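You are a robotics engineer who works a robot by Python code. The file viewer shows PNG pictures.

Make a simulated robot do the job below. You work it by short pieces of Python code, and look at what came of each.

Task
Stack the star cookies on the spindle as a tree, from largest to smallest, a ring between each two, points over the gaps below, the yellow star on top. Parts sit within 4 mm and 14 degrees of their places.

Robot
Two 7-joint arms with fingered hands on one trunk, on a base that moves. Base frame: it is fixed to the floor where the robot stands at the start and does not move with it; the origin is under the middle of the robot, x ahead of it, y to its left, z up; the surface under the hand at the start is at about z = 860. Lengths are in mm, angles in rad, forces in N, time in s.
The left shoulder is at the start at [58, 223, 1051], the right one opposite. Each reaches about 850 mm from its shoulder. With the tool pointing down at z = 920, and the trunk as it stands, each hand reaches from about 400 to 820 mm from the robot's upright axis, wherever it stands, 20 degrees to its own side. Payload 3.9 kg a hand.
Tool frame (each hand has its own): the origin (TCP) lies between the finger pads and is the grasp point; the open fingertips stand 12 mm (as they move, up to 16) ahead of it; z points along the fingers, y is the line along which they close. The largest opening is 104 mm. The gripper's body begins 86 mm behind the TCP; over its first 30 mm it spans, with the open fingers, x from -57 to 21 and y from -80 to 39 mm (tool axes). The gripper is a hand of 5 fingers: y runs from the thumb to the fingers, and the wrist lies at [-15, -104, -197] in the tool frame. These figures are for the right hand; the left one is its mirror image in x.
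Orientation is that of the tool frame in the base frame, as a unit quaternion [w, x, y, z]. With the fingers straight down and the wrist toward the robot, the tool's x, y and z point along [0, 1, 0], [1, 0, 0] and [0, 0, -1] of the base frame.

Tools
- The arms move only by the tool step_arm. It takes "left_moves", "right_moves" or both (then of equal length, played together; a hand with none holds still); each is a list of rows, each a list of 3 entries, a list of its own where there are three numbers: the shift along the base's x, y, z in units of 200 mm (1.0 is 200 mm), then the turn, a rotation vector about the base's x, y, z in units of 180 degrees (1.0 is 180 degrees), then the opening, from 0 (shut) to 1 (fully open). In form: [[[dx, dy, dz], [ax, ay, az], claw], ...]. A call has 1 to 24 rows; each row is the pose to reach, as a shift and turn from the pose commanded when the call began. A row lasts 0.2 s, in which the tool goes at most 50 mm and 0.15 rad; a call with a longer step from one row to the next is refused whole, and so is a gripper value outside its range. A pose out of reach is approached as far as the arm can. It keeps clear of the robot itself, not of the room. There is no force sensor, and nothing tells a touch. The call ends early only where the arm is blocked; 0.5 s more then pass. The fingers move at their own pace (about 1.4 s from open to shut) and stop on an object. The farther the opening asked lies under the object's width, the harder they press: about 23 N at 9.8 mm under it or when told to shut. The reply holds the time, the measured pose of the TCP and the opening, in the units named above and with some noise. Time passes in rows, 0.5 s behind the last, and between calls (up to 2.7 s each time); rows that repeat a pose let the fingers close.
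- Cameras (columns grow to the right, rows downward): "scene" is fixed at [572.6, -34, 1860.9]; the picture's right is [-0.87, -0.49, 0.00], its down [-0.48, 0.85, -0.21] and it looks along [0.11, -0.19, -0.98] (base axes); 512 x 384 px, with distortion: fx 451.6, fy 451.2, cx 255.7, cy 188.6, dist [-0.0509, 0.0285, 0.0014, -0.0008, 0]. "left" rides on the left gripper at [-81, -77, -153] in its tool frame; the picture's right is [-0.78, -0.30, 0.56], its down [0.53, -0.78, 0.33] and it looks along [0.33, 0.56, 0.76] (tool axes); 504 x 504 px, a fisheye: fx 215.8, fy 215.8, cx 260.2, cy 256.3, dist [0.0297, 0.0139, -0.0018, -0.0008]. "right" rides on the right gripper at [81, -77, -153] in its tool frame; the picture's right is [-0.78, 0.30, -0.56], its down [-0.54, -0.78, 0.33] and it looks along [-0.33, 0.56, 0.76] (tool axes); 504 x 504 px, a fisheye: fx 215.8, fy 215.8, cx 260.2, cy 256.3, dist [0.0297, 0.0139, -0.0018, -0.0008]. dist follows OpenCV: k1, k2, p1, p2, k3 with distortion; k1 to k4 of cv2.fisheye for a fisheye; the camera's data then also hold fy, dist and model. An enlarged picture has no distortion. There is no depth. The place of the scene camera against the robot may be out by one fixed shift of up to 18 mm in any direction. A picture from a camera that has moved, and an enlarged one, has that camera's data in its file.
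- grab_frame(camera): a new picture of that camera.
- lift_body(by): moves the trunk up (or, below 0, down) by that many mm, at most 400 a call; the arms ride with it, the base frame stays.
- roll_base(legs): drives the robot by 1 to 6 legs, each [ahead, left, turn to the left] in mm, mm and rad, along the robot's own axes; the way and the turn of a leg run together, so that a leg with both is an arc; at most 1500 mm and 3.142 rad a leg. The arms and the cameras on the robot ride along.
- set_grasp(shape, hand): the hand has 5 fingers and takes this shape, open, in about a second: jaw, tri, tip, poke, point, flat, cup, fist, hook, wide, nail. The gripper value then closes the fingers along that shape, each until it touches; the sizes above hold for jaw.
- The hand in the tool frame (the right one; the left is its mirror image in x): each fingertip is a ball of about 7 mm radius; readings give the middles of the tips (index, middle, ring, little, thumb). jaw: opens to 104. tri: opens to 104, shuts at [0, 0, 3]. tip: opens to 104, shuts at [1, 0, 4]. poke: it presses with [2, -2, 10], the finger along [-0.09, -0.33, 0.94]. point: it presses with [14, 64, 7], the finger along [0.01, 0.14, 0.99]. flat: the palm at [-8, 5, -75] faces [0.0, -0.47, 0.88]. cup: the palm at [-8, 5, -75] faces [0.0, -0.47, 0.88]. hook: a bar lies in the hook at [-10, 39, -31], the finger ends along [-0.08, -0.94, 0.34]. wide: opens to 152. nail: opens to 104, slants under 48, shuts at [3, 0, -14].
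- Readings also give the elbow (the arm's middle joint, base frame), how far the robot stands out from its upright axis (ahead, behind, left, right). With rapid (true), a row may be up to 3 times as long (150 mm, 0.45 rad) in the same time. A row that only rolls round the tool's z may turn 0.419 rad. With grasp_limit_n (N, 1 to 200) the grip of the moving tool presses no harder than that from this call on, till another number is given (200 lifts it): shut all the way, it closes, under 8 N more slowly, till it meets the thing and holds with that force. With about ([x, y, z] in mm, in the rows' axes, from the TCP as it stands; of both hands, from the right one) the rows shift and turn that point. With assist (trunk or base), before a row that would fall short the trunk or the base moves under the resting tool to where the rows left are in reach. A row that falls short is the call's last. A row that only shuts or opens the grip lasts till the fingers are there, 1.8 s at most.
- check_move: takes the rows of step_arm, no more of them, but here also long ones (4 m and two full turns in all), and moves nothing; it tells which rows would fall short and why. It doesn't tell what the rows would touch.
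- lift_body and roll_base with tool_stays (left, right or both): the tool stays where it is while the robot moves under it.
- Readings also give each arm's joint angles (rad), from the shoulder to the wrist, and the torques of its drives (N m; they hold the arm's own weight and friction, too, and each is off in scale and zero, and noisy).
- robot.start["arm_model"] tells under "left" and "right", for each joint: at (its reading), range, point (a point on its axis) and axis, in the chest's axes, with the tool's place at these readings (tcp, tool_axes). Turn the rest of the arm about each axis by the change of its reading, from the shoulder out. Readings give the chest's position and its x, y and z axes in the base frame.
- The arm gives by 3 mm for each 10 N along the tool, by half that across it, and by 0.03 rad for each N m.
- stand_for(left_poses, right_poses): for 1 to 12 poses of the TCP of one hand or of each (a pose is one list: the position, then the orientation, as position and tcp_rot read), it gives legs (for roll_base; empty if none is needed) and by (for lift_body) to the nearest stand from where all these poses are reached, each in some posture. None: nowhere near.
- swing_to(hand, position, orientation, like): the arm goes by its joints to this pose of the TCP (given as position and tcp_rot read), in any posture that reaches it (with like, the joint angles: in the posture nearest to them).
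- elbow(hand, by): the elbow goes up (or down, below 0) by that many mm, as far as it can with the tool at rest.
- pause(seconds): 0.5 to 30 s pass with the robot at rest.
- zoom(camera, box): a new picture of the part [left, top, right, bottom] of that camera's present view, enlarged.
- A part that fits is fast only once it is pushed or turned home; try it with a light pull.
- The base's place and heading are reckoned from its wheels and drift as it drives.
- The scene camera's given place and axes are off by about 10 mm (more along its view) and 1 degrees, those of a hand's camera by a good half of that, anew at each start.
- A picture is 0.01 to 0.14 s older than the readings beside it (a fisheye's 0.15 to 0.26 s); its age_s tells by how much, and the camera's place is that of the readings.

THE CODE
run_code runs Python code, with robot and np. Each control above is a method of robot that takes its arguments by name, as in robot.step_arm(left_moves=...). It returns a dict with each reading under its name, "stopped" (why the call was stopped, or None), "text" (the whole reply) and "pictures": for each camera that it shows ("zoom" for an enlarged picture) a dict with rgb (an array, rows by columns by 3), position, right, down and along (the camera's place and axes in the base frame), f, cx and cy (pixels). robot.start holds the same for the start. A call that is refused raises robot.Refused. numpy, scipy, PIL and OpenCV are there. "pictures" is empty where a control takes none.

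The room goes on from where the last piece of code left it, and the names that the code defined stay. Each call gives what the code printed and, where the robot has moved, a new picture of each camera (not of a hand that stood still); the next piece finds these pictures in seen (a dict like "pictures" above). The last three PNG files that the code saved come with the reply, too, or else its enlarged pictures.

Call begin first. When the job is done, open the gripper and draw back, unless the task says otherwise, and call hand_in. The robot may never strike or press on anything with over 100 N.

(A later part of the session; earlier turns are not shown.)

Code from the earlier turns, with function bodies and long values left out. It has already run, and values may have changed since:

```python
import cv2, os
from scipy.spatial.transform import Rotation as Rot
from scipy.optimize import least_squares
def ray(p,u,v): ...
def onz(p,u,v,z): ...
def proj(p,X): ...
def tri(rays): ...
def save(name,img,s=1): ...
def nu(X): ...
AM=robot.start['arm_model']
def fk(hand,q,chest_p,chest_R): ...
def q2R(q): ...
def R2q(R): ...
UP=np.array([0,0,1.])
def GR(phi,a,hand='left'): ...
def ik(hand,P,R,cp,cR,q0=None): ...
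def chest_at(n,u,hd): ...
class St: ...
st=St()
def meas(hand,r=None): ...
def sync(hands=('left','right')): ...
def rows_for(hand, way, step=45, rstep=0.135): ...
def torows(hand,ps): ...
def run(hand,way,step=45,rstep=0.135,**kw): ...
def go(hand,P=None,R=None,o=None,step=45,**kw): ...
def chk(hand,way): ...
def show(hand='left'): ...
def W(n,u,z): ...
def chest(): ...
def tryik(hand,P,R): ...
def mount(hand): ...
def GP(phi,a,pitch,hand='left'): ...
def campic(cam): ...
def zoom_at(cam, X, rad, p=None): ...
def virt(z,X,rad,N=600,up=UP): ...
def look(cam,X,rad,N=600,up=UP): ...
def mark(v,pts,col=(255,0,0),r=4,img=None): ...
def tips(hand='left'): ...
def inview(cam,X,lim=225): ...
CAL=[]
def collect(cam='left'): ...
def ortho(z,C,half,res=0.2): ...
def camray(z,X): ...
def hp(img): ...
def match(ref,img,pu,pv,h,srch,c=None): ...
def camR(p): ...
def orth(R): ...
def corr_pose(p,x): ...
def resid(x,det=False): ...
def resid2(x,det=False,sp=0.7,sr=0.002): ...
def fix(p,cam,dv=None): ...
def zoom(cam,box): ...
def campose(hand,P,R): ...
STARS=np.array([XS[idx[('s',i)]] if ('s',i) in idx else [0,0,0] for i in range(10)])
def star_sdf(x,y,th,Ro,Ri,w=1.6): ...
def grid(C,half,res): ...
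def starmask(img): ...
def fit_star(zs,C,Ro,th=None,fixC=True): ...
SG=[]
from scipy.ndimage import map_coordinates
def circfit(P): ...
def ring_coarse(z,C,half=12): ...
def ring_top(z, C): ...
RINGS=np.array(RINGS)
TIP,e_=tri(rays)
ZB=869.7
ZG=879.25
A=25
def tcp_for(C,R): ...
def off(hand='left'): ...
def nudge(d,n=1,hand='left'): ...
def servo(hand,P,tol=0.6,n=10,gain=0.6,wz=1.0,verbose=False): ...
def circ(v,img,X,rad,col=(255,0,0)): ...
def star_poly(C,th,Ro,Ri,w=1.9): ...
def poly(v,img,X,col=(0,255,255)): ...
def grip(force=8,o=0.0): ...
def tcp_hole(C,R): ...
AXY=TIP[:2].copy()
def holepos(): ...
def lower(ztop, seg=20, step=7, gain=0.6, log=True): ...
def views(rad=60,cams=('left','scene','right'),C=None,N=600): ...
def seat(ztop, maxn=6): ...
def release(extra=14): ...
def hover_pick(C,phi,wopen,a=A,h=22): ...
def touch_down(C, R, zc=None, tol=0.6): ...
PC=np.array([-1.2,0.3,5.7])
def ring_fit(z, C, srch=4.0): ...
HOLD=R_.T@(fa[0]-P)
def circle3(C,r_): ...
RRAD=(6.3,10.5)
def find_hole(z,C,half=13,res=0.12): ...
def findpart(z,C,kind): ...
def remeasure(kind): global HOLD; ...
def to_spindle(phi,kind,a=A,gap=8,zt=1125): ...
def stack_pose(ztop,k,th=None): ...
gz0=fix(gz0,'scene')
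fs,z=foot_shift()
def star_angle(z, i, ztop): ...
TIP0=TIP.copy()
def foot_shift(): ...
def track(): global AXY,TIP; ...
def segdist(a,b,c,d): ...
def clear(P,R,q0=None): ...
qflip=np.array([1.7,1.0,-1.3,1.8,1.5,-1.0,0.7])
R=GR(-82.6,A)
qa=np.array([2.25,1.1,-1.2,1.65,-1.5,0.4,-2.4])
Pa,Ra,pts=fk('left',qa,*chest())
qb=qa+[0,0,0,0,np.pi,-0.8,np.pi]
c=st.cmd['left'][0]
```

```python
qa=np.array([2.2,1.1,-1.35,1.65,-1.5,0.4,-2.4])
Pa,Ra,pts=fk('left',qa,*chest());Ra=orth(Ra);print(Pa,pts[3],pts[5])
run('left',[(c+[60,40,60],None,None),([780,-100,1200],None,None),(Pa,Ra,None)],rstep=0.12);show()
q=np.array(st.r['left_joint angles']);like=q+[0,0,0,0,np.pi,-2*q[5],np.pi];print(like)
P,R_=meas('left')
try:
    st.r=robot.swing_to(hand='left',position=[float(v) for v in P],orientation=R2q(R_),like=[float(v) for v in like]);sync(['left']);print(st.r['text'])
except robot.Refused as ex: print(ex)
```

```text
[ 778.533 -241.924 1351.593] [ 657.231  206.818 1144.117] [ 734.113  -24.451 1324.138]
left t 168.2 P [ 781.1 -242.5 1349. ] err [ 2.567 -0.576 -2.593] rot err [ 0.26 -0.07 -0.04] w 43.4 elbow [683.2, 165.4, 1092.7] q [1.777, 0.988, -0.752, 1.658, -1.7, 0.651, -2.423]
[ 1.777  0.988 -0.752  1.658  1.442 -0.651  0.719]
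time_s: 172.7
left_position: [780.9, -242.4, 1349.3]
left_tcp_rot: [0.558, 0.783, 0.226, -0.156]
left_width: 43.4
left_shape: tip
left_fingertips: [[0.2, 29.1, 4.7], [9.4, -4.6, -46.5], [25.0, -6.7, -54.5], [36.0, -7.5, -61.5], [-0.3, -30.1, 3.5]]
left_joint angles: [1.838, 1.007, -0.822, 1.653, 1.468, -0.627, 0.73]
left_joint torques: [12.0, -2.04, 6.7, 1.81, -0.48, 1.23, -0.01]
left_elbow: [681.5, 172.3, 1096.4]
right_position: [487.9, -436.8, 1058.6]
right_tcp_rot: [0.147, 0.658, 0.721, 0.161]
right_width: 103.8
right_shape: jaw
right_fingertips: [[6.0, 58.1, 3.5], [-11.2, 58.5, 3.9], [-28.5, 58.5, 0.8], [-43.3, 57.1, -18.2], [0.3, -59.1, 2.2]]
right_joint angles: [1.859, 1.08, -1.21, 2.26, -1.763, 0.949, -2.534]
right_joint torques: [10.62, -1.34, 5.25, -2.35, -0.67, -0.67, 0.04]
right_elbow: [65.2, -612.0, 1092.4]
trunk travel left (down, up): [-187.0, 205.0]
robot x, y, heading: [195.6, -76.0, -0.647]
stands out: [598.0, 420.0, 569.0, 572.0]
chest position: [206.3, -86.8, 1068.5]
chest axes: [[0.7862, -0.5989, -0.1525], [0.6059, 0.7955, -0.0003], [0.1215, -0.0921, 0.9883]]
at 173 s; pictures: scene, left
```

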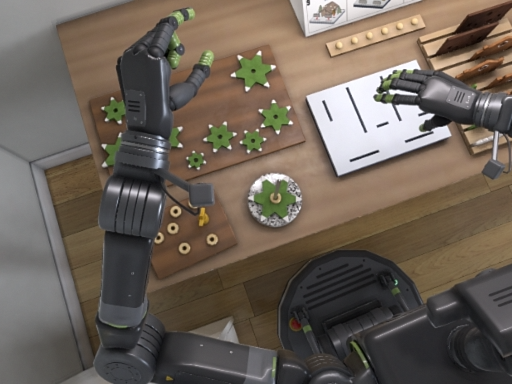

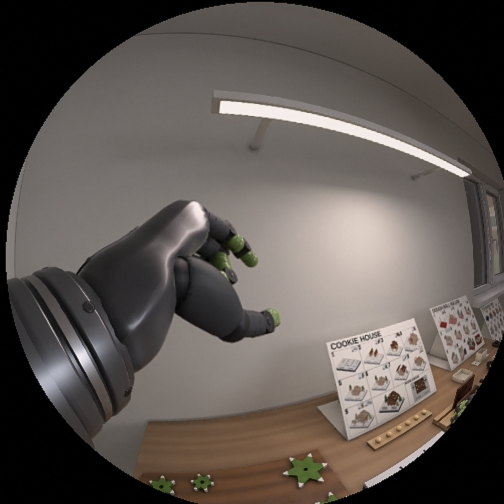

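```python
def touch_down(C,R,kind,tol=0.7,press=2.5,pc=None):
    pc=PC if pc is None else pc
    Pg=np.array([C[0],C[1],ZB+8.0])-R@pc
    go('left',st.cmd['left'][0]+(Pg+[0,0,4.5]-meas('left')[0]),step=6)
    st.r=robot.pause(seconds=0.5)
    X=findpart(zoom_at('left',C,30),C,kind)
    if X is not None and np.linalg.norm(X-C)<4: Pg[:2]+=(X-C)[:2];C=X
    else: print('no second look',X)
    e=servo('left',Pg+[0,0,3.5],tol=tol,wz=0.25,n=12)
    P=meas('left')[0];go('left',st.cmd['left'][0]+np.r_[0.5*(Pg-P)[:2],Pg[2]-P[2]-press],step=2.5)
    P=meas('left')[0];print('down',(P-Pg).round(1),'zerr %.1f'%-off()[2])
    if P[2]<Pg[2]-1.3:
        go('left',st.cmd['left'][0]+[0,0,-1.5]);P=meas('left')[0];print('down',(P-Pg).round(1),'zerr %.1f'%-off()[2])
    go('left',st.cmd['left'][0]+[0,0,1.0])
    return C
def lift_check(C,kind,h=32):
    global HOLD
    Pgr,Rgr=meas('left');HOLD=Rgr.T@(C-Pgr)
    go('left',st.cmd['left'][0]+[0,0,h],step=8);st.r=robot.pause(seconds=0.5)
    z=remeasure(kind);C=holepos();print('lifted, hold',HOLD,'w',st.r['left_width'])
    return z
def pick_star(i,phi,a=A):
    Ro,Ri=SG[i][1:3]
    R=hover_pick(STARS[i],phi,2*Ri+18,a=a)
    X=findpart(zoom_at('left',STARS[i],30),STARS[i],'star');print('star seen',X-STARS[i])
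    C=touch_down(X,R,'star',pc=np.array([-0.6,0.2,5.7]))
    grip(8);lift_check(C,'star');C=holepos()
    return np.hstack([mark(look('left',C,Ro+12,500),[C],r=2),look('right',C,Ro+12,500)['rgb']])
def notch(i,near): 
    p=np.degrees(SG[i][0])+30;return p+60*np.round((near-p)/60)
go('left',[800,-280,1180],GR(notch(1,-47),A),rstep=0.12);show()
save('a.png',pick_star(1,notch(1,-47)))
```

```text
left t 175.4 P [ 799.8 -281.3 1178.6] err [-0.2 -1.3 -1.4] rot err [ 0.08 -0.25  0.02] w 43.4 elbow [689.9, 66.9, 1154.6] q [2.049, 0.668, -1.101, 1.131, 1.639, -1.527, 0.532]
left hand would fall short: row 2 (row 2: joint 4 at its end (1 is at the shoulder); short by 22.0 mm and 0.0 rad; another posture of the arm reaches the last pose; with assist the robot looks for a place from which the rows are in reach)
left fingertips at the last pose, as now bent (base frame): [[840.0, -461.0, 901.0], [839.0, -417.0, 943.0], [850.0, -403.0, 944.0], [859.0, -393.0, 945.0], [800.0, -418.0, 902.0]]
Traceback (most recent call last):
  File "code41", line 33, in <module>
    save('a.png',pick_star(1,notch(1,-47)))
                 ~~~~~~~~~^^^^^^^^^^^^^^^^
  File "code41", line 25, in pick_star
    R=hover_pick(STARS[i],phi,2*Ri+18,a=a)
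  File "code30", line 15, in hover_pick
    if not t.startswith('every row is in reach'): print(t);raise RuntimeError('reach')
                                                           ^^^^^^^^^^^^^^^^^^^^^^^^^^^
RuntimeError: reach
at 175 s; pictures: scene, left
```

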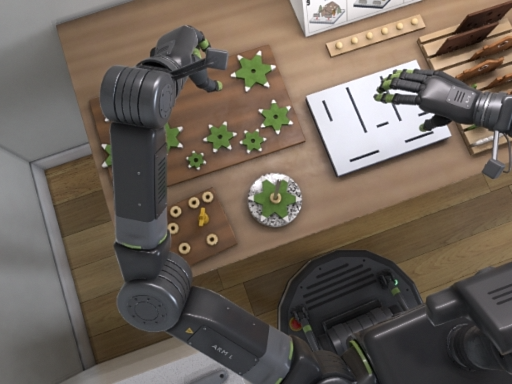

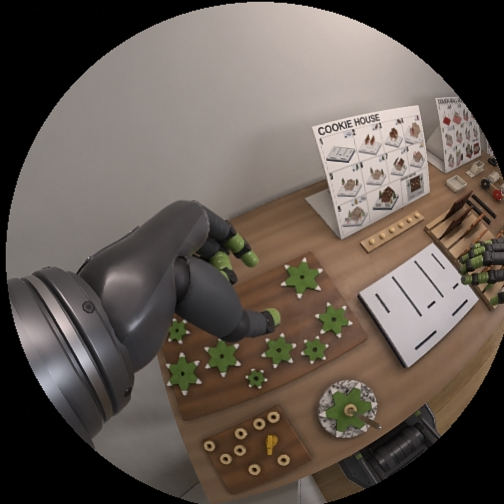

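```python
def ik_near(P,R,q0):
    cp,cR=chest();rg=np.array(AM['left']['range'])
    def f(q):
        p,r,_=fk('left',q,cp,cR);return np.r_[(p-P),300*Rot.from_matrix(r@R.T).as_rotvec(),2*(q-q0)]
    s=least_squares(f,np.clip(q0,rg[:,0]+.02,rg[:,1]-.02),bounds=(rg[:,0]+.01,rg[:,1]-.01),max_nfev=20);return s.x
TOPPER=np.array([732.5,-84.,0])
def path_clear(way,part=0):
    ps=rows_for('left',way,step=25,rstep=0.15);q=np.array(st.r['left_joint angles']);s0,s1=np.r_[AXY,ZG],TIP;m=dict(fore=1e3,hand=1e3,cam=1e3,part=1e3,elbow_z=1e4)
    for P,R,o in ps:
        q=ik_near(P,R,q);pts=fk('left',q,*chest())[2];wr=P+R@[15,-104,-197];cam=P+R@[-81,-77,-153]
        m['fore']=min(m['fore'],segdist(pts[3],wr,s0,s1)-55);m['hand']=min(m['hand'],segdist(wr,P+R@[15,-20,-80],s0,s1)-45)
        m['cam']=min(m['cam'],segdist(cam,P+R@[15,-80,-170],s0,s1)-28);m['elbow_z']=min(m['elbow_z'],pts[3][2])
        if P[2]-14<TIP[2]+3: m['part']=min(m['part'],np.linalg.norm(P[:2]-AXY)-max(part,45))
    return {k:round(float(v)) for k,v in m.items()}
def safe_run(way,part=0,lim=15,**kw):
    t=chk('left',way)
    if not t.startswith('every row is in reach'): print(t);raise RuntimeError('reach')
    m=path_clear(way,part)
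    if min(m['fore'],m['cam'],m['part'],m['hand']+15)<lim or m['elbow_z']<975: print(m);raise RuntimeError('clearance')
    print('clear',m);run('left',way,**kw)
def hover_pick(C,phi,wopen,a=A,h=22,via=(),pc=None,zt=990):
    R=GR(phi,a);Pg=np.array([C[0],C[1],ZB+8.0])-R@(PC if pc is None else pc)
    way=list(via)+[([Pg[0],Pg[1],zt],R,wopen/104),(Pg+[0,0,h+25],None,None,30),(Pg+[0,0,h],None,None,10)]
    safe_run(way,step=40,rstep=0.12);servo('left',Pg+[0,0,h],tol=1.2,wz=0.3,n=4);st.r=robot.pause(seconds=0.5);show()
    return R
def pick_star(i,phi,a=A,via=()):
    Ro,Ri=SG[i][1:3];pc=np.array([-0.6,0.2,5.7])
    R=hover_pick(STARS[i],phi,2*Ri+18,a=a,via=via,pc=pc)
    X=findpart(zoom_at('left',STARS[i],30),STARS[i],'star');print('star seen',X-STARS[i])
    C=touch_down(X,R,'star',pc=pc)
    grip(8);lift_check(C,'star');C=holepos()
    return np.hstack([mark(look('left',C,Ro+12,500),[C],r=2),look('right',C,Ro+12,500)['rgb']])
save('a.png',pick_star(1,notch(1,-47)))
```

```text
clear {'fore': 80, 'hand': 177, 'cam': 205, 'part': 214, 'elbow_z': 1032}
left t 179.5 P [ 819.8 -439.6  903.7] err [-0.84  -0.08  -0.912] rot err [ 0.26 -0.05  0.07] w 74.9 elbow [685.8, -27.0, 1034.5] q [1.606, 0.415, -1.257, 0.976, 1.454, -0.979, 0.48]
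star seen [0.551 0.763 0.   ]
down [ 0.1 -0.5 -1.2] zerr 3.3
grip w 53.9 [-0.1, 32.1, 4.4] [-0.3, -36.4, 2.9] P [ 820.3 -439.5  881.9] t 191.9
lifted, hold [-0.047 -0.458  4.685] w 53.6
at 194 s; pictures: scene, left, a.png
```

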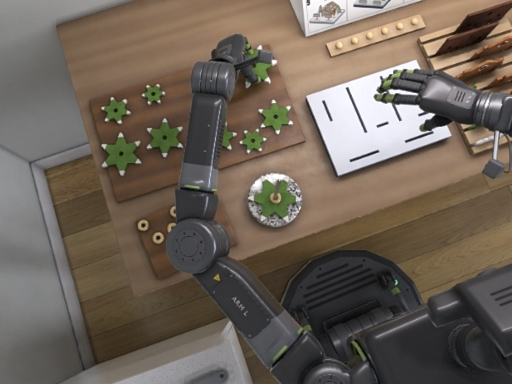

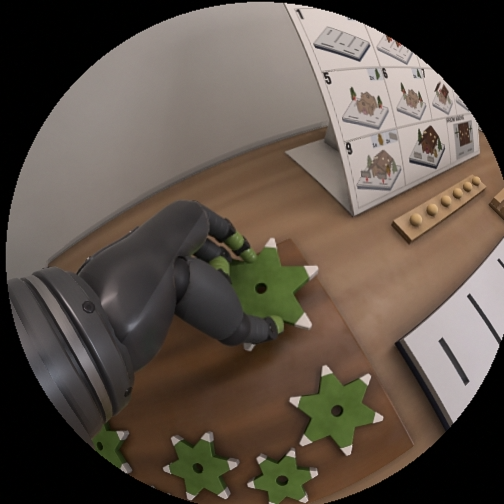

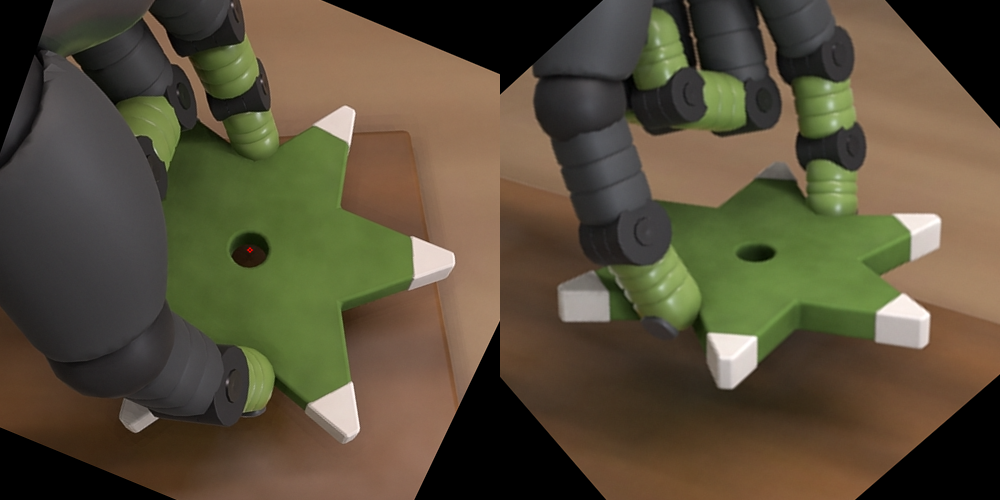

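```python
for phi in (-90,-60,-30):
    for z_ in (900,1100): print(phi,z_,clear(np.r_[AXY,z_],GR(phi,A)))
def to_spindle(phi,kind,a=A,gap=7,zt=1120,part=58,first=990):
    Rp=GR(phi,a);c=st.cmd['left'][0];Ph=tcp_hole(TIP+[0,0,8+gap],Rp);d=c[:2]-AXY;D=np.linalg.norm(d);v=AXY+d/D*min(D,150)
    way=[([c[0],c[1],max(first,c[2])],None,None),([v[0],v[1],zt],None,None),([Ph[0],Ph[1],zt],Rp,None)]
    safe_run(way,part=part,step=35,rstep=0.1)
    go('left',st.cmd['left'][0]+(Ph+[0,0,6]-meas('left')[0]),step=10);st.r=robot.pause(seconds=0.5);remeasure(kind)
    Ph=tcp_hole(TIP+[0,0,8+gap],meas('left')[1]);servo('left',Ph,tol=0.8,wz=0.2,n=8);st.r=robot.pause(seconds=0.5)
    return align_check(kind)
def align_check(kind):
    zl=remeasure(kind);C=holepos();zs=zoom_at('scene',C,40);Xs=findpart(zs,C,kind)
    print('hold',HOLD,'w',st.r['left_width'],'hole-axis: reading',(C[:2]-AXY).round(1),'scene',None if Xs is None else (Xs[:2]-AXY).round(1),'z',C[2].round(1))
    AX=np.array([TIP-[0,0,k] for k in range(0,60,10)])
    img=np.hstack([mark(virt(zl,C,30,500),[C],r=2),mark(virt(zs,C,30,500),[C,TIP],r=2),mark(look('right',C-[0,0,10],45,500),np.vstack([C,AX]),r=2)])
    return Xs,img
Xs,img=to_spindle(-90.5,'star');save('a.png',img);show()
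```

```text
-90 900 e0 m0.55 q7 0.02 fore 87 hand -6 cam 50
-90 1100 e0 m0.52 q7 0.20 fore 193 hand 55 cam 186
-60 900 e0 m0.27 q7 0.74 fore 87 hand -6 cam 50
-60 1100 e0 m0.51 q7 0.80 fore 197 hand 55 cam 186
-30 900 e0 m0.04 q7 1.60 fore 87 hand -6 cam 50
-30 1100 e0 m0.32 q7 1.48 fore 197 hand 55 cam 186
clear {'fore': 79, 'hand': 88, 'cam': 186, 'part': 145, 'elbow_z': 1045}
hold [-1.195  0.372  5.215] w 53.4 hole-axis: reading [-0.3 -0.5] scene [ 0.6 -0.3] z 1079.6
left t 200.8 P [ 623.  -202.1 1083.8] err [ 0.204  0.562 -1.219] rot err [ 0.21 -0.04 -0.13] w 53.4 elbow [691.2, 142.7, 1076.4] q [1.758, 0.934, -0.942, 1.761, 2.107, -1.531, 0.22]
at 201 s; pictures: scene, left, a.png
```

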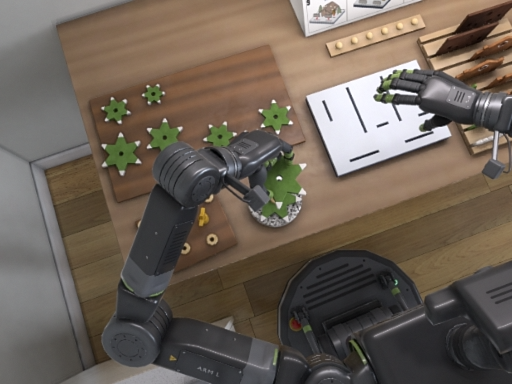

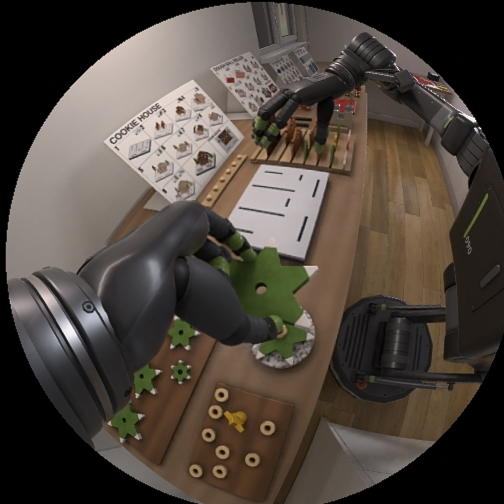

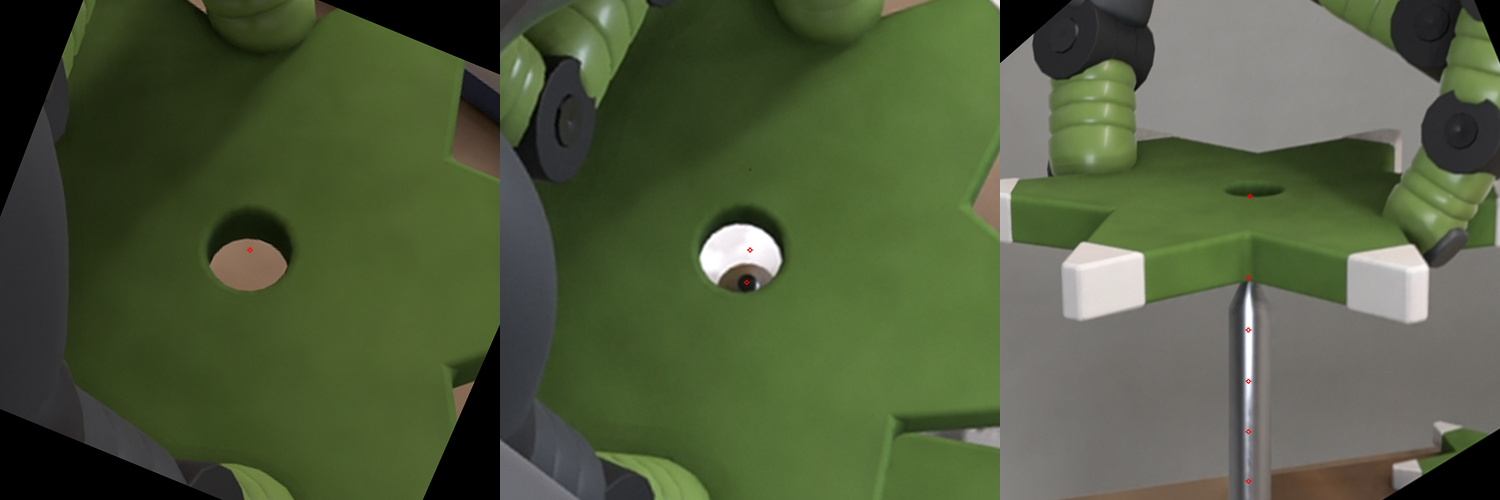

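```python
BIAS=np.zeros(2)
def holepos():
    P,R=meas('left');return P+R@HOLD+np.r_[BIAS,0]
def lower(ztop,seg=20,step=7,gain=0.35,wtol=4):
    w0=st.r['left_width'];log=[]
    while True:
        C=holepos();dz=ztop-C[2]
        if dz>-1.0: break
        d=np.r_[gain*(AXY-C[:2]),max(dz,-seg)]
        go('left',st.cmd['left'][0]+d,step=step);C2=holepos()
        log.append('%.0f%s w%.1f'%(C2[2],(C2[:2]-AXY).round(1),st.r['left_width']))
        if abs((C2[2]-C[2])-d[2])>4 or np.linalg.norm(C2[:2]-AXY)>3.8 or st.r['left_width']<w0-wtol: print(*log,'UNEXPECTED');return False
        if dz>=-seg: break
    print(*log);return True
def seat(ztop,maxn=5):
    for k in range(maxn):
        C=holepos()
        if C[2]<ztop+0.8: break
        go('left',st.cmd['left'][0]+np.r_[0.3*(AXY-C[:2]),-min(3.0,max(1.0,C[2]-ztop-0.3))]);C2=holepos()
        print('  seat dz %.1f lat %s zerr %.1f'%(C2[2]-ztop,(C2[:2]-AXY).round(1),-off()[2]))
        if k>=1 and C2[2]>C[2]-0.3 and C2[2]<ztop+2.5: break
def release(extra=14):
    w=st.r['left_width'];o=min(1,(w+extra+3)/104)
    go('left',o=o);run('left',[(None,None,o)]*2)
    R=st.cmd['left'][1];c=st.cmd['left'][0];x0=np.cross(UP,R[:,1]);x0/=np.linalg.norm(x0)
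    run('left',[(c+[0,0,14],None,None,5),(c+[0,0,55]+28*x0,None,None,15),(np.r_[(c+95*x0)[:2],max(c[2]+70,1010)],None,None,35)])
def inspect(i,ztop):
    z=track();ang=star_angle(z,i,ZG+8+16*i);print('star',i,'points at %.1f'%ang)
    return np.hstack([virt(z,[*AXY,ztop],70,500)['rgb'],look('right',[*AXY,ztop],70,500)['rgb'],look('left',[*AXY,ztop],70,500)['rgb']])
def thread(ztop,Xs,extra=14):
    global BIAS
    BIAS=np.zeros(2)
    if Xs is not None: BIAS=0.7*(Xs-holepos())[:2]
    C=holepos()
    if np.linalg.norm(C[:2]-AXY)>1.3:
        P=meas('left')[0];servo('left',P+np.r_[AXY-C[:2],0],tol=0.9,wz=0.2,n=6)
    ok=lower(max(1054,ztop+5),seg=9,step=4.5) and lower(ztop+4,seg=28)
    if not ok: save('a.png',views(40,N=500));raise RuntimeError('lowering')
    seat(ztop);img=views(45,N=500);release(extra);BIAS=np.zeros(2);return img
i1=thread(ZG+24,Xs);i2=inspect(1,ZG+24);save('a.png',np.vstack([i1,i2]))
```

```text
1073[ 0.9 -0.7] w53.4 1061[ 0.2 -1.2] w53.4 1056[-0.4 -0.9] w53.4
1028[-1.5 -0. ] w53.2 1001[-1.3  0.1] w53.3 972[ 1.5 -0. ] w53.4 943[ 0.7 -0.2] w52.9 917[-0.4  0.7] w53.1 906[ 0.2 -0.9] w53.1
  seat dz 2.3 lat [ 0.2 -0.8] zerr 1.9
  seat dz 2.2 lat [0.8 0.3] zerr 3.8
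foot shift [-3.12 -1.28] deg -0.3 n 10 res 0.07
star 1 points at 52.8
at 217 s; pictures: scene, left, a.png
```

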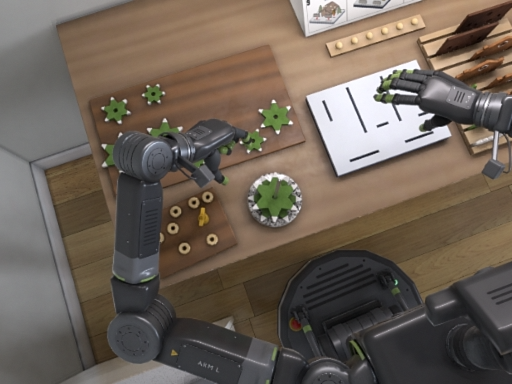

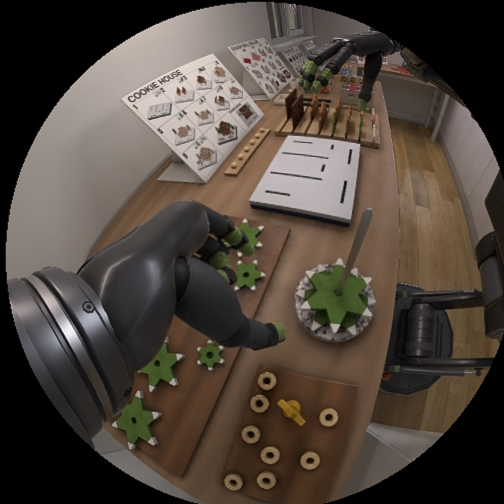

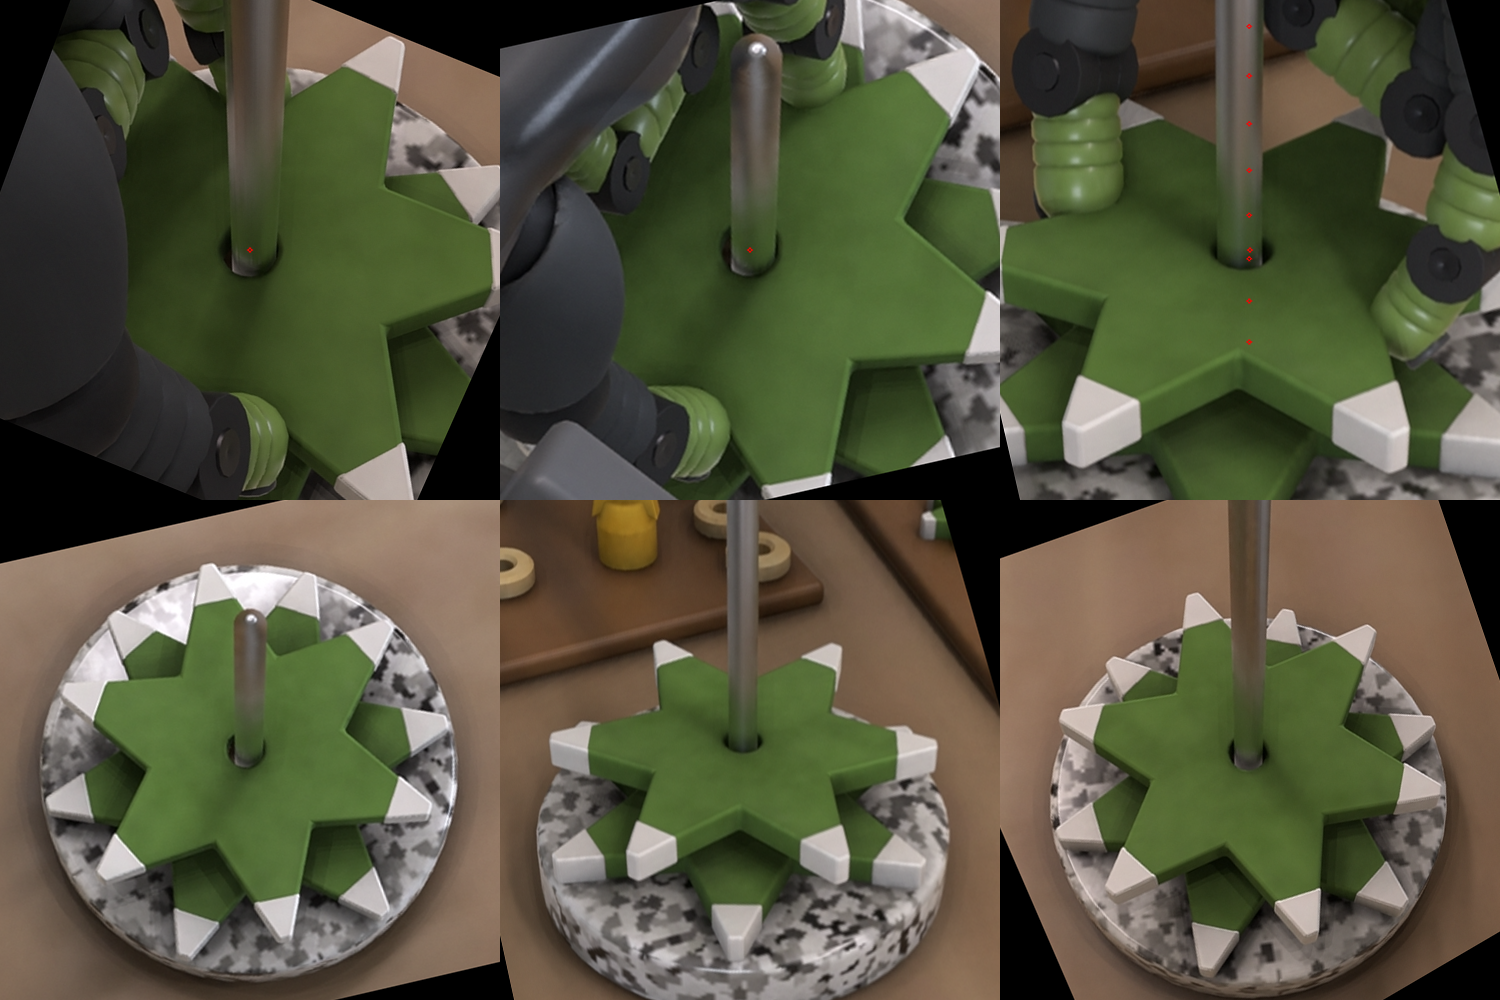

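```python
def edge_pts(i):
    Ro,Ri=SG[i][1]-0.5,SG[i][2]-0.45;Pp=star_poly(np.zeros(3),0,Ro,Ri,1.5)[:,:2];pts=[];nrm=[]
    for a,b in zip(Pp,np.roll(Pp,-1,0)):
        L=np.linalg.norm(b-a)
        if L<5: continue
        t=(b-a)/L
        for s_ in np.linspace(0.1,0.95,10): pts.append(a+s_*(b-a));nrm.append([t[1],-t[0]])
    return np.array(pts),np.array(nrm)
def fit_top(z,i,ztop,th0,dth=12,dxy=3.0):
    C=np.r_[AXY,ztop];res=0.25;img,to=ortho(z,C,SG[i][1]+8,res);L=np.log(cv2.GaussianBlur(img.astype(np.float32),(0,0),1.5)[...,1]+8);n=(L.shape[0]-1)/2
    pts,nrm=edge_pts(i)
    def sc(p):
        c,s_=np.cos(p[:,2])[:,None],np.sin(p[:,2])[:,None];out=0
        vals=[]
        for d in (-0.9,0.9):
            q=pts+d*nrm;x=p[:,:1]+c*q[:,0]-s_*q[:,1];y=p[:,1:2]+s_*q[:,0]+c*q[:,1];vals.append(map_coordinates(L,[n-y/res,n+x/res],order=1))
        return np.clip(vals[0]-vals[1],-0.1,0.5).mean(1)
    p=np.array([0,0,np.radians(th0)])
    for a,b,k in ((dxy,dth,13),(0.6,2.2,9),(0.15,0.5,7)):
        g=np.linspace(-1,1,k);G=np.stack(np.meshgrid(g*a,g*a,np.linspace(-1,1,2*k-1)*np.radians(b)),-1).reshape(-1,3)+p;s_=sc(G);p=G[np.argmax(s_)]
    return p[:2],np.degrees(p[2]),s_.max()
ZZ={cam:zoom_at(cam,[*AXY,ZG+16],72) for cam in ('scene','left','right')}
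for i,zt_,th in ((0,ZG+8,30),(1,ZG+24,0)):
    rays=[]
    for cam,z in ZZ.items():
        f=fit_top(z,i,zt_,th);print(i,cam,f);X=np.r_[AXY+f[0],zt_];rays.append((z['position'],(X-z['position'])/np.linalg.norm(X-z['position'])))
    print(tri(rays[:2]),tri(rays[::2]))
go('left',[760,-140,1040],GR(-55,A),0.33)
st.r=robot.set_grasp(shape='nail',hand='left');print(st.r['left_fingertips'],st.r['left_width']);st.open['left']=1.0
ims=[]
for w in (36,22):
    go('left',o=w/104);run('left',[(None,None,w/104)]*4);print(st.r['left_fingertips'],st.r['left_width']);P,R_=meas('left')
    v=look('right',P+[0,0,10],45,500);ims.append(mark(v,np.vstack([tips(),P]),r=2))
v=look('left',P,40,500);ims.append(mark(v,np.vstack([tips(),P]),r=2))
save('a.png',np.hstack(ims))
```

```text
0 scene (array([0.15, 0.65]), np.float64(29.35833333333333), np.float32(0.17421724))
0 left (array([0.85, 0.95]), np.float64(29.46666666666666), np.float32(0.18709649))
0 right (array([-0.95,  2.15]), np.float64(29.275), np.float32(0.090171576))
(array([ 620.207, -201.403,  885.289]), [0.06, 0.06]) (array([ 619.506, -200.343,  887.492]), [0.91, 0.91])
1 scene (array([ 1. , -0.1]), np.float64(-0.9166666666666674), np.float32(0.35613722))
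1 left (array([ 0.9 , -0.05]), np.float64(-0.808333333333334), np.float32(0.36122608))
1 right (array([2. , 2.9]), np.float64(-1.1916666666666673), np.float32(0.19043446))
(array([ 620.935, -201.78 ,  903.461]), [0.04, 0.04]) (array([ 620.299, -200.79 ,  905.475]), [0.83, 0.83])
[[-0.1, 58.0, 3.2], [7.5, -2.4, -47.6], [25.5, -6.2, -56.0], [36.0, -8.0, -62.5], [0.0, -57.2, 2.1]] 98.6
[[-1.5, 24.8, -13.9], [8.8, -4.1, -47.3], [25.5, -6.2, -56.0], [36.6, -8.3, -61.5], [-0.8, -25.5, -14.9]] 36.1
[[-2.2, 18.2, -14.3], [8.3, -3.8, -47.1], [24.9, -6.8, -55.0], [35.8, -8.0, -61.7], [-2.2, -19.1, -15.2]] 21.5
at 225 s; pictures: scene, left, a.png
```

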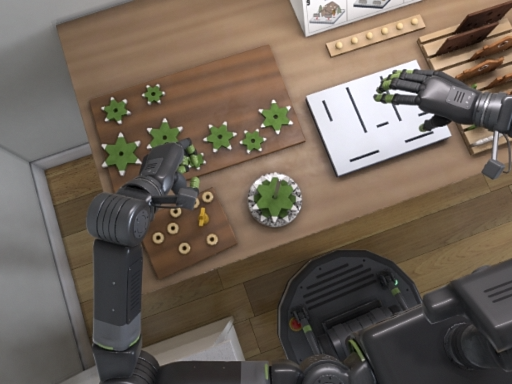

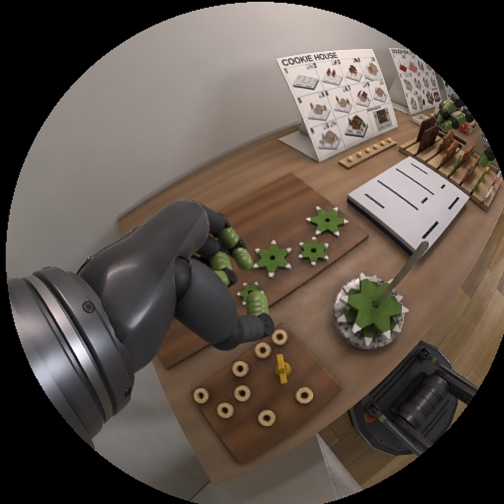

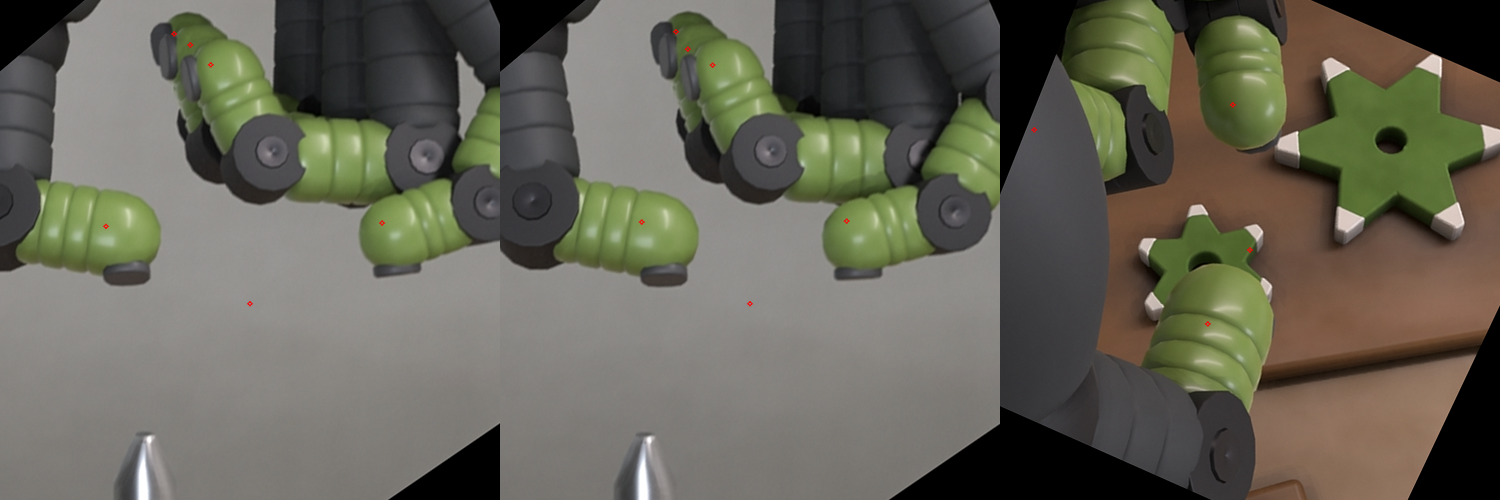

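```python
go('left',o=0.6);st.r=robot.set_grasp(shape='tip',hand='left');st.open['left']=1.0
RT=RINGS+[0,0,1.4]
def pick_ring(i,phi,a=A,via=(),h=16,force=6):
    R=hover_pick(RT[i],phi,36,a=a,via=via)
    X=findpart(zoom_at('left',RT[i],30),RT[i],'ring');print('ring seen',X-RT[i])
    C=touch_down(X,R,'ring',press=2.2)
    st.r=robot.pause(seconds=0.5);z=zoom_at('left',C,30);X=findpart(z,C,'ring');P,R_=meas('left');t=R_.T@(X-P)
    x0=np.cross(UP,R_[:,1]);ex=(X-P-R_@PC)@x0;print('ring off the pinch line %.1f'%ex)
    i0=virt(z,C,30,500)['rgb']
    if abs(ex)>2.2: save('a.png',i0);raise RuntimeError('off line')
    grip(force);lift_check(X,'ring',h=h);C=holepos()
    return np.hstack([i0,mark(look('left',C,30,500),[C],r=2),look('right',C,30,500)['rgb']])
img=pick_ring(1,-48,via=[([790,-30,1040],None,36/104)]);save('a.png',img)
```

```text
clear {'fore': 261, 'hand': 174, 'cam': 198, 'part': 123, 'elbow_z': 1061}
left t 232.6 P [798.9   4.8 904.7] err [ 0.964 -0.128  0.341] rot err [ 0.02 -0.01 -0.23] w 35.9 elbow [564.2, 336.3, 1070.6] q [1.358, 1.679, -1.164, 1.752, 2.108, -1.0, -0.103]
ring seen [-1.5 -0.4  0. ]
down [-0.5 -0.2 -0.1] zerr 0.8
ring off the pinch line 0.5
grip w 18.2 [0.8, 15.9, 4.3] [0.4, -17.7, 2.8] P [798.2   4.9 882. ] t 239.6
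lifted, hold [-1.119 -0.927  5.007] w 18.2
at 241 s; pictures: scene, left, a.png
```

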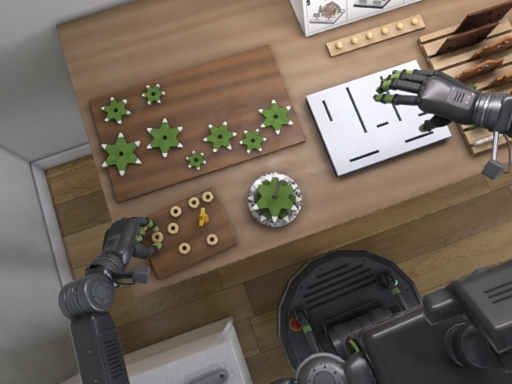

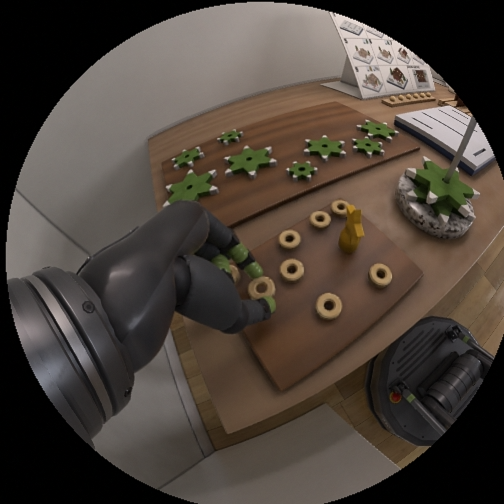

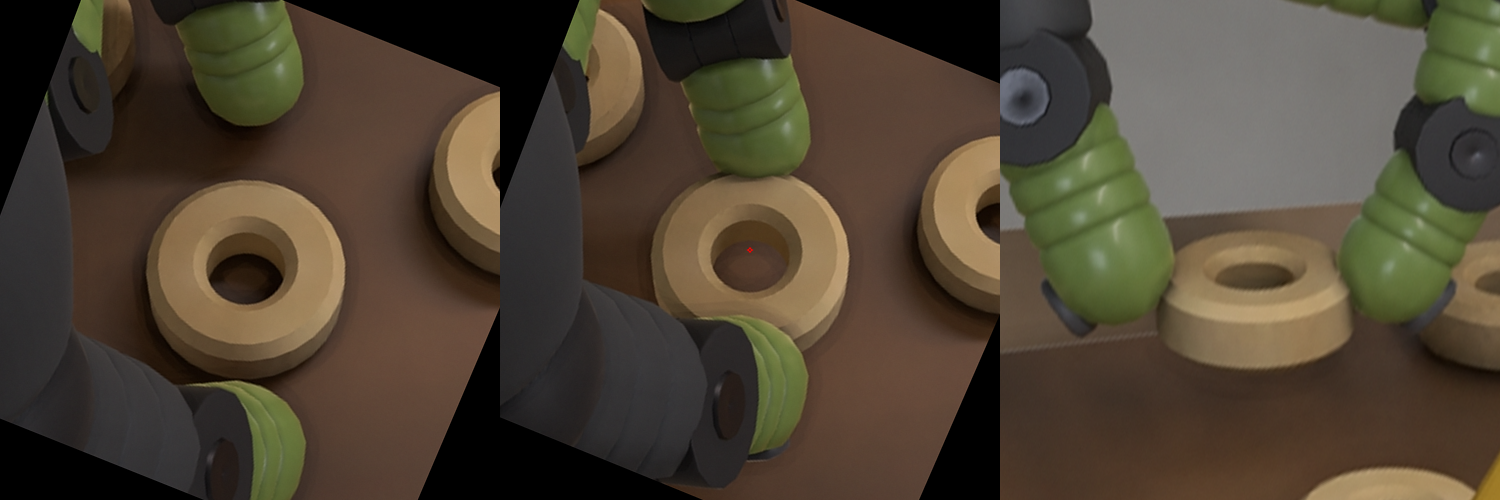

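```python
def regrip(ped,phi,a=A,force=8,depth=4.6):
    global HOLD
    R=GR(phi,a);Ct=RT[ped]+[0,0,9.0];c=st.cmd['left'][0];Pt=tcp_hole(Ct,R);o_=off()
    run('left',[(c+[0,0,8],None,None,8),(np.r_[(Pt+o_)[:2],c[2]+8],R,None,14)],rstep=0.08)
    st.r=robot.pause(seconds=0.5);remeasure('ring');Pt=tcp_hole(Ct,meas('left')[1])
    go('left',st.cmd['left'][0]+(Pt+[0,0,4]-meas('left')[0]),step=5)
    servo('left',Pt+[0,0,3],tol=0.9,wz=0.25,n=8)
    for k in range(4):
        d=Pt-meas('left')[0]
        if d[2]>-0.9: break
        go('left',st.cmd['left'][0]+np.r_[0.3*d[:2],max(d[2]+0.3,-2.0)])
    print('set down',(meas('left')[0]-Pt).round(1))
    go('left',o=34/104);run('left',[(None,None,None)]*2)
    z=zoom_at('left',Ct,30);X=findpart(z,Ct,'ring');print('on pedestal',X-Ct);i0=look('right',Ct,30,500)['rgb']
    R_=meas('left')[1];Pg=X-R_@PC-[0,0,depth]
    go('left',st.cmd['left'][0]+(Pg-meas('left')[0]),step=3)
    for k in range(3):
        e=servo('left',Pg,tol=0.9,wz=0.8,n=6,gain=0.5);st.r=robot.pause(seconds=0.5)
        z=zoom_at('left',X,30);X2=findpart(z,X,'ring');P,R_=meas('left');x0=np.cross(UP,R_[:,1]);ex=(X2-P-R_@PC)@x0;print('off line %.1f dz %.1f'%(ex,P[2]-Pg[2]))
        if abs(ex)<1.2: break
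        Pg[:2]=(X2-R_@PC)[:2]
    grip(force);lift_check(X2,'ring',h=24);C=holepos()
    return np.hstack([i0,mark(look('left',C,30,500),[C],r=2),look('right',C,30,500)['rgb']])
save('a.png',regrip(7,-50))
```

```text
set down [-1.4  0.8  0. ]
on pedestal [ 1.4  -0.55  0.  ]
off line -0.1 dz -0.2
grip w 18.9 [-0.8, 15.1, 4.2] [0.2, -18.6, 1.6] P [738.2  -6.5 887.1] t 252.8
part not found in hand [736.823  -8.594 912.619] [732.923  -6.844 912.619]
Traceback (most recent call last):
  File "code47", line 25, in <module>
    save('a.png',regrip(7,-50))
                 ~~~~~~^^^^^^^
  File "code47", line 23, in regrip
    grip(force);lift_check(X2,'ring',h=24);C=holepos()
                ~~~~~~~~~~^^^^^^^^^^^^^^^^
  File "code41", line 21, in lift_check
    z=remeasure(kind);C=holepos();print('lifted, hold',HOLD,'w',st.r['left_width'])
  File "code35", line 23, in remeasure
    if X is None or np.linalg.norm(X-C)>4: print('part not found in hand',X,C);save('a.png',views(40));raise RuntimeError('hold')
                                                                                                       ^^^^^^^^^^^^^^^^^^^^^^^^^^
RuntimeError: hold
at 254 s; pictures: scene, left, a.png
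```

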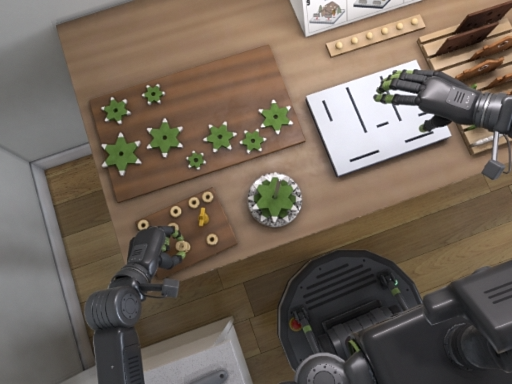

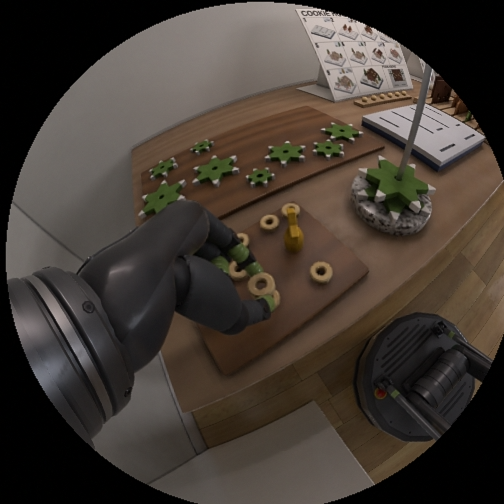

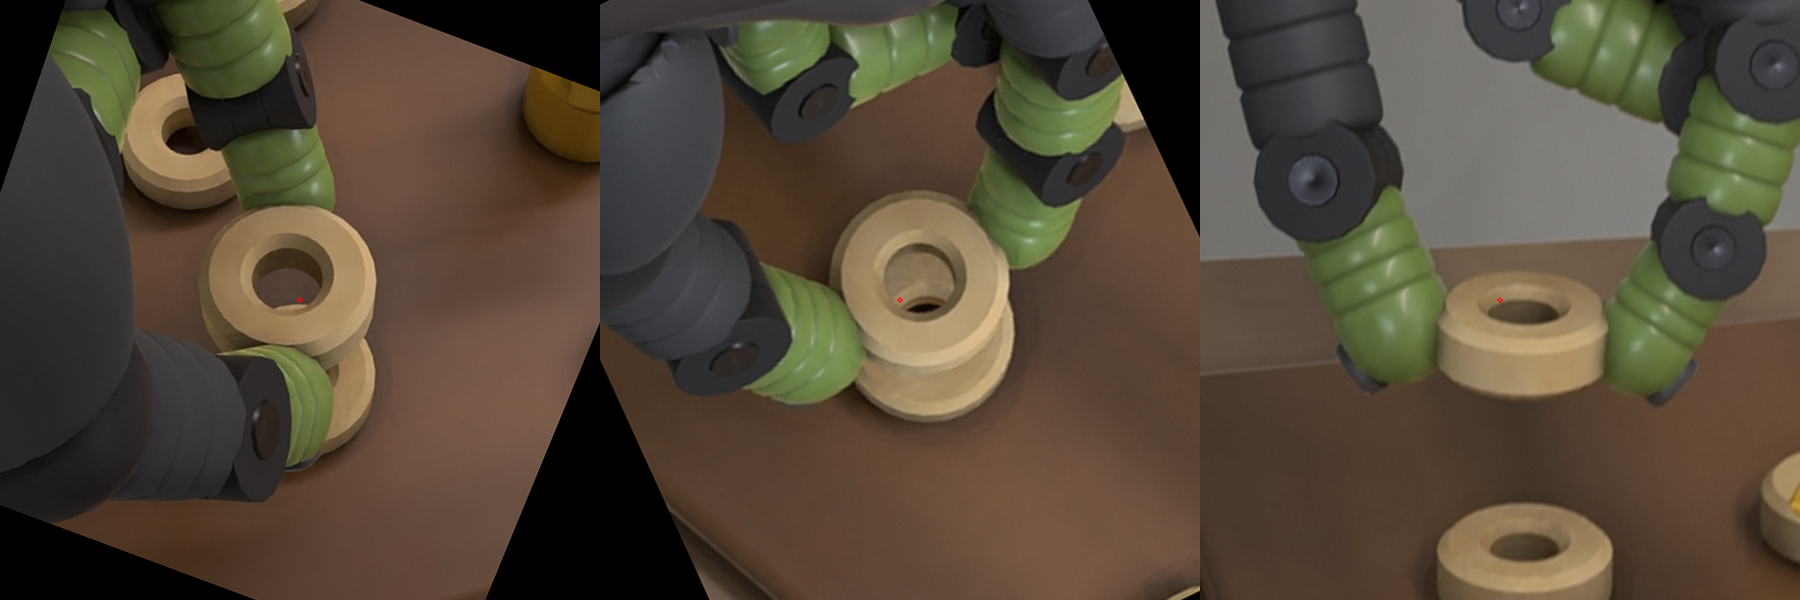

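```python
P,R_=meas('left');print(HOLD);zh=(R_@HOLD)[2]
HOLD=R_.T@np.r_[(R_@PC)[:2],zh];z=remeasure('ring');print(HOLD)
C=holepos();v=virt(z,C,20,500);im=v['rgb'].copy()
for r_ in RRAD: poly(v,im,circle3(C,r_))
Xs,img=to_spindle(-60,'ring',part=30);save('a.png',np.hstack([im,img]))
```

```text
[-3.328 -2.189  1.418]
[-1.657  1.667  0.636]
clear {'fore': 210, 'hand': 88, 'cam': 206, 'part': 139, 'elbow_z': 1064}
hold [-3.214  1.135  1.36 ] w 17.5 hole-axis: reading [0.2 1.6] scene [-0.1  0.8] z 1078.9
at 263 s; pictures: scene, left, a.png
```

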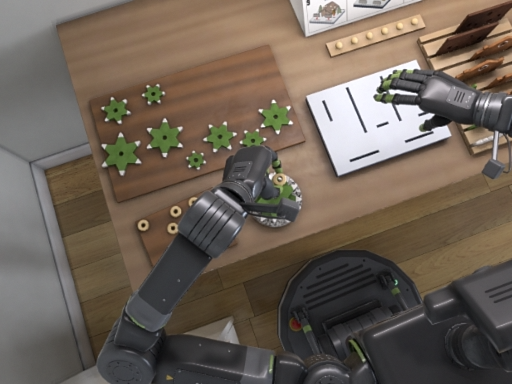

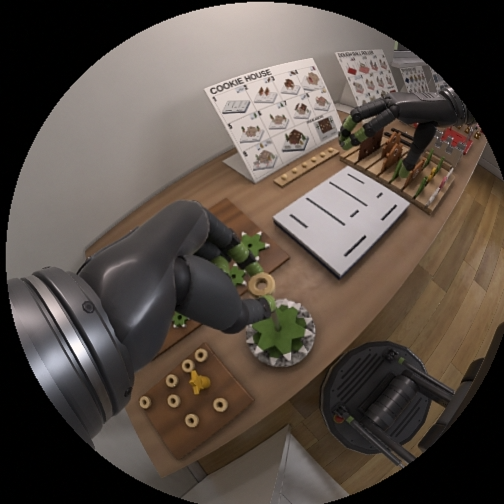

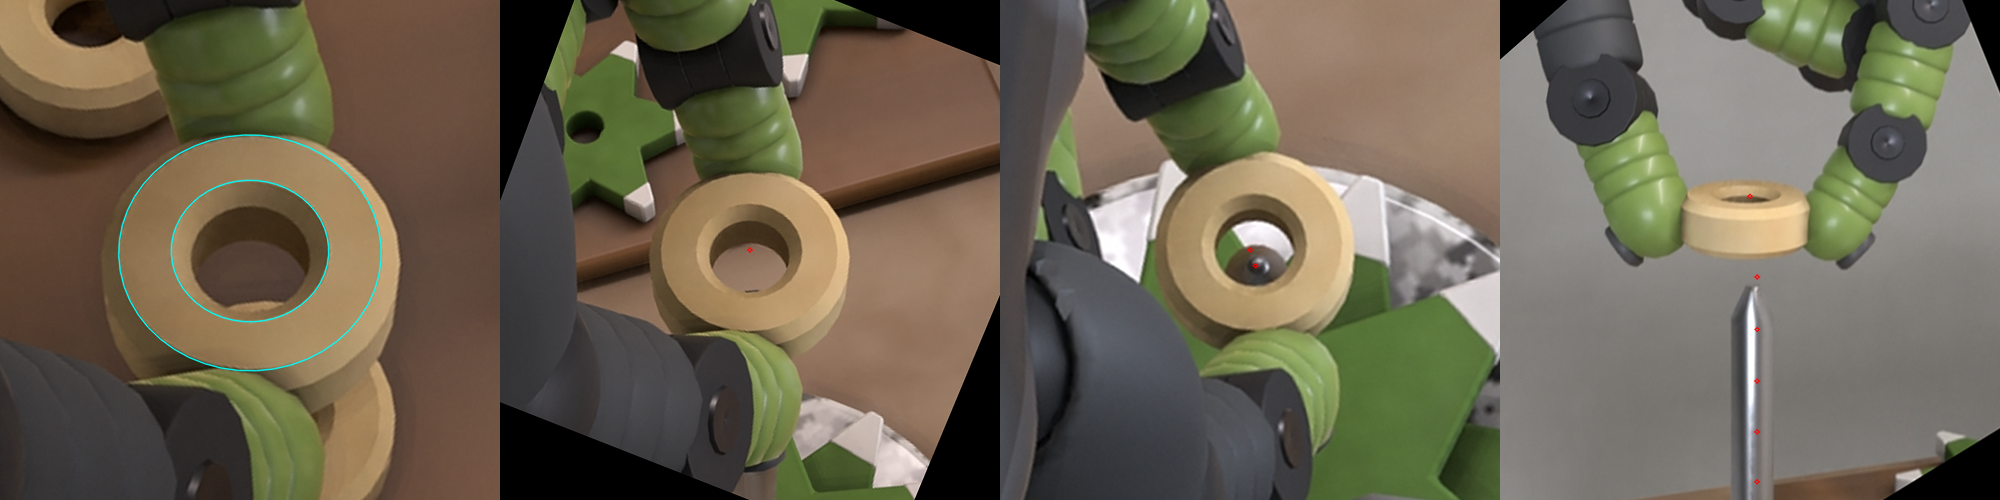

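```python
def ztop_star(i): return ZG+9+18*i
def ring_seat(i):
    # height of the held ring's top when the fingertips are 1 mm over star i
    return ztop_star(i)+14.8+(meas('left')[1]@HOLD)[2]
def inspect(i,ztop):
    z=track();th=(29.4-30*i)%60;f=fit_top(z,i,ztop_star(i),th);print('star',i,'off axis',f[0].round(1),'angle error %.1f'%(f[1]-th),'score %.2f'%f[2])
    return np.hstack([virt(z,[*AXY,ztop],70,500)['rgb'],look('right',[*AXY,ztop],70,500)['rgb'],look('left',[*AXY,ztop],70,500)['rgb']])
print(ring_seat(1))
i1=thread(ring_seat(1),Xs,extra=14);i2=inspect(1,ztop_star(1));save('a.png',np.vstack([i1,i2]))
```

```text
921.1861094538319
1071[-0.8  0.4] w17.5 1062[-0.3 -1. ] w17.9 1056[-0.5 -1.3] w18.0
1027[0.3 0.3] w18.5 998[0.4 0.1] w18.9 970[-0.2  0.3] w19.5 943[-0.1 -0.3] w19.7 926[1.2 0.7] w18.6
  seat dz 1.4 lat [-0.6 -0.2] zerr 0.8
  seat dz 0.4 lat [-1.   0.7] zerr 1.0
foot shift [-3.12 -1.27] deg -0.31 n 10 res 0.07
star 1 off axis [0.7 0.6] angle error -0.3 score 0.35
at 278 s; pictures: scene, left, a.png
```

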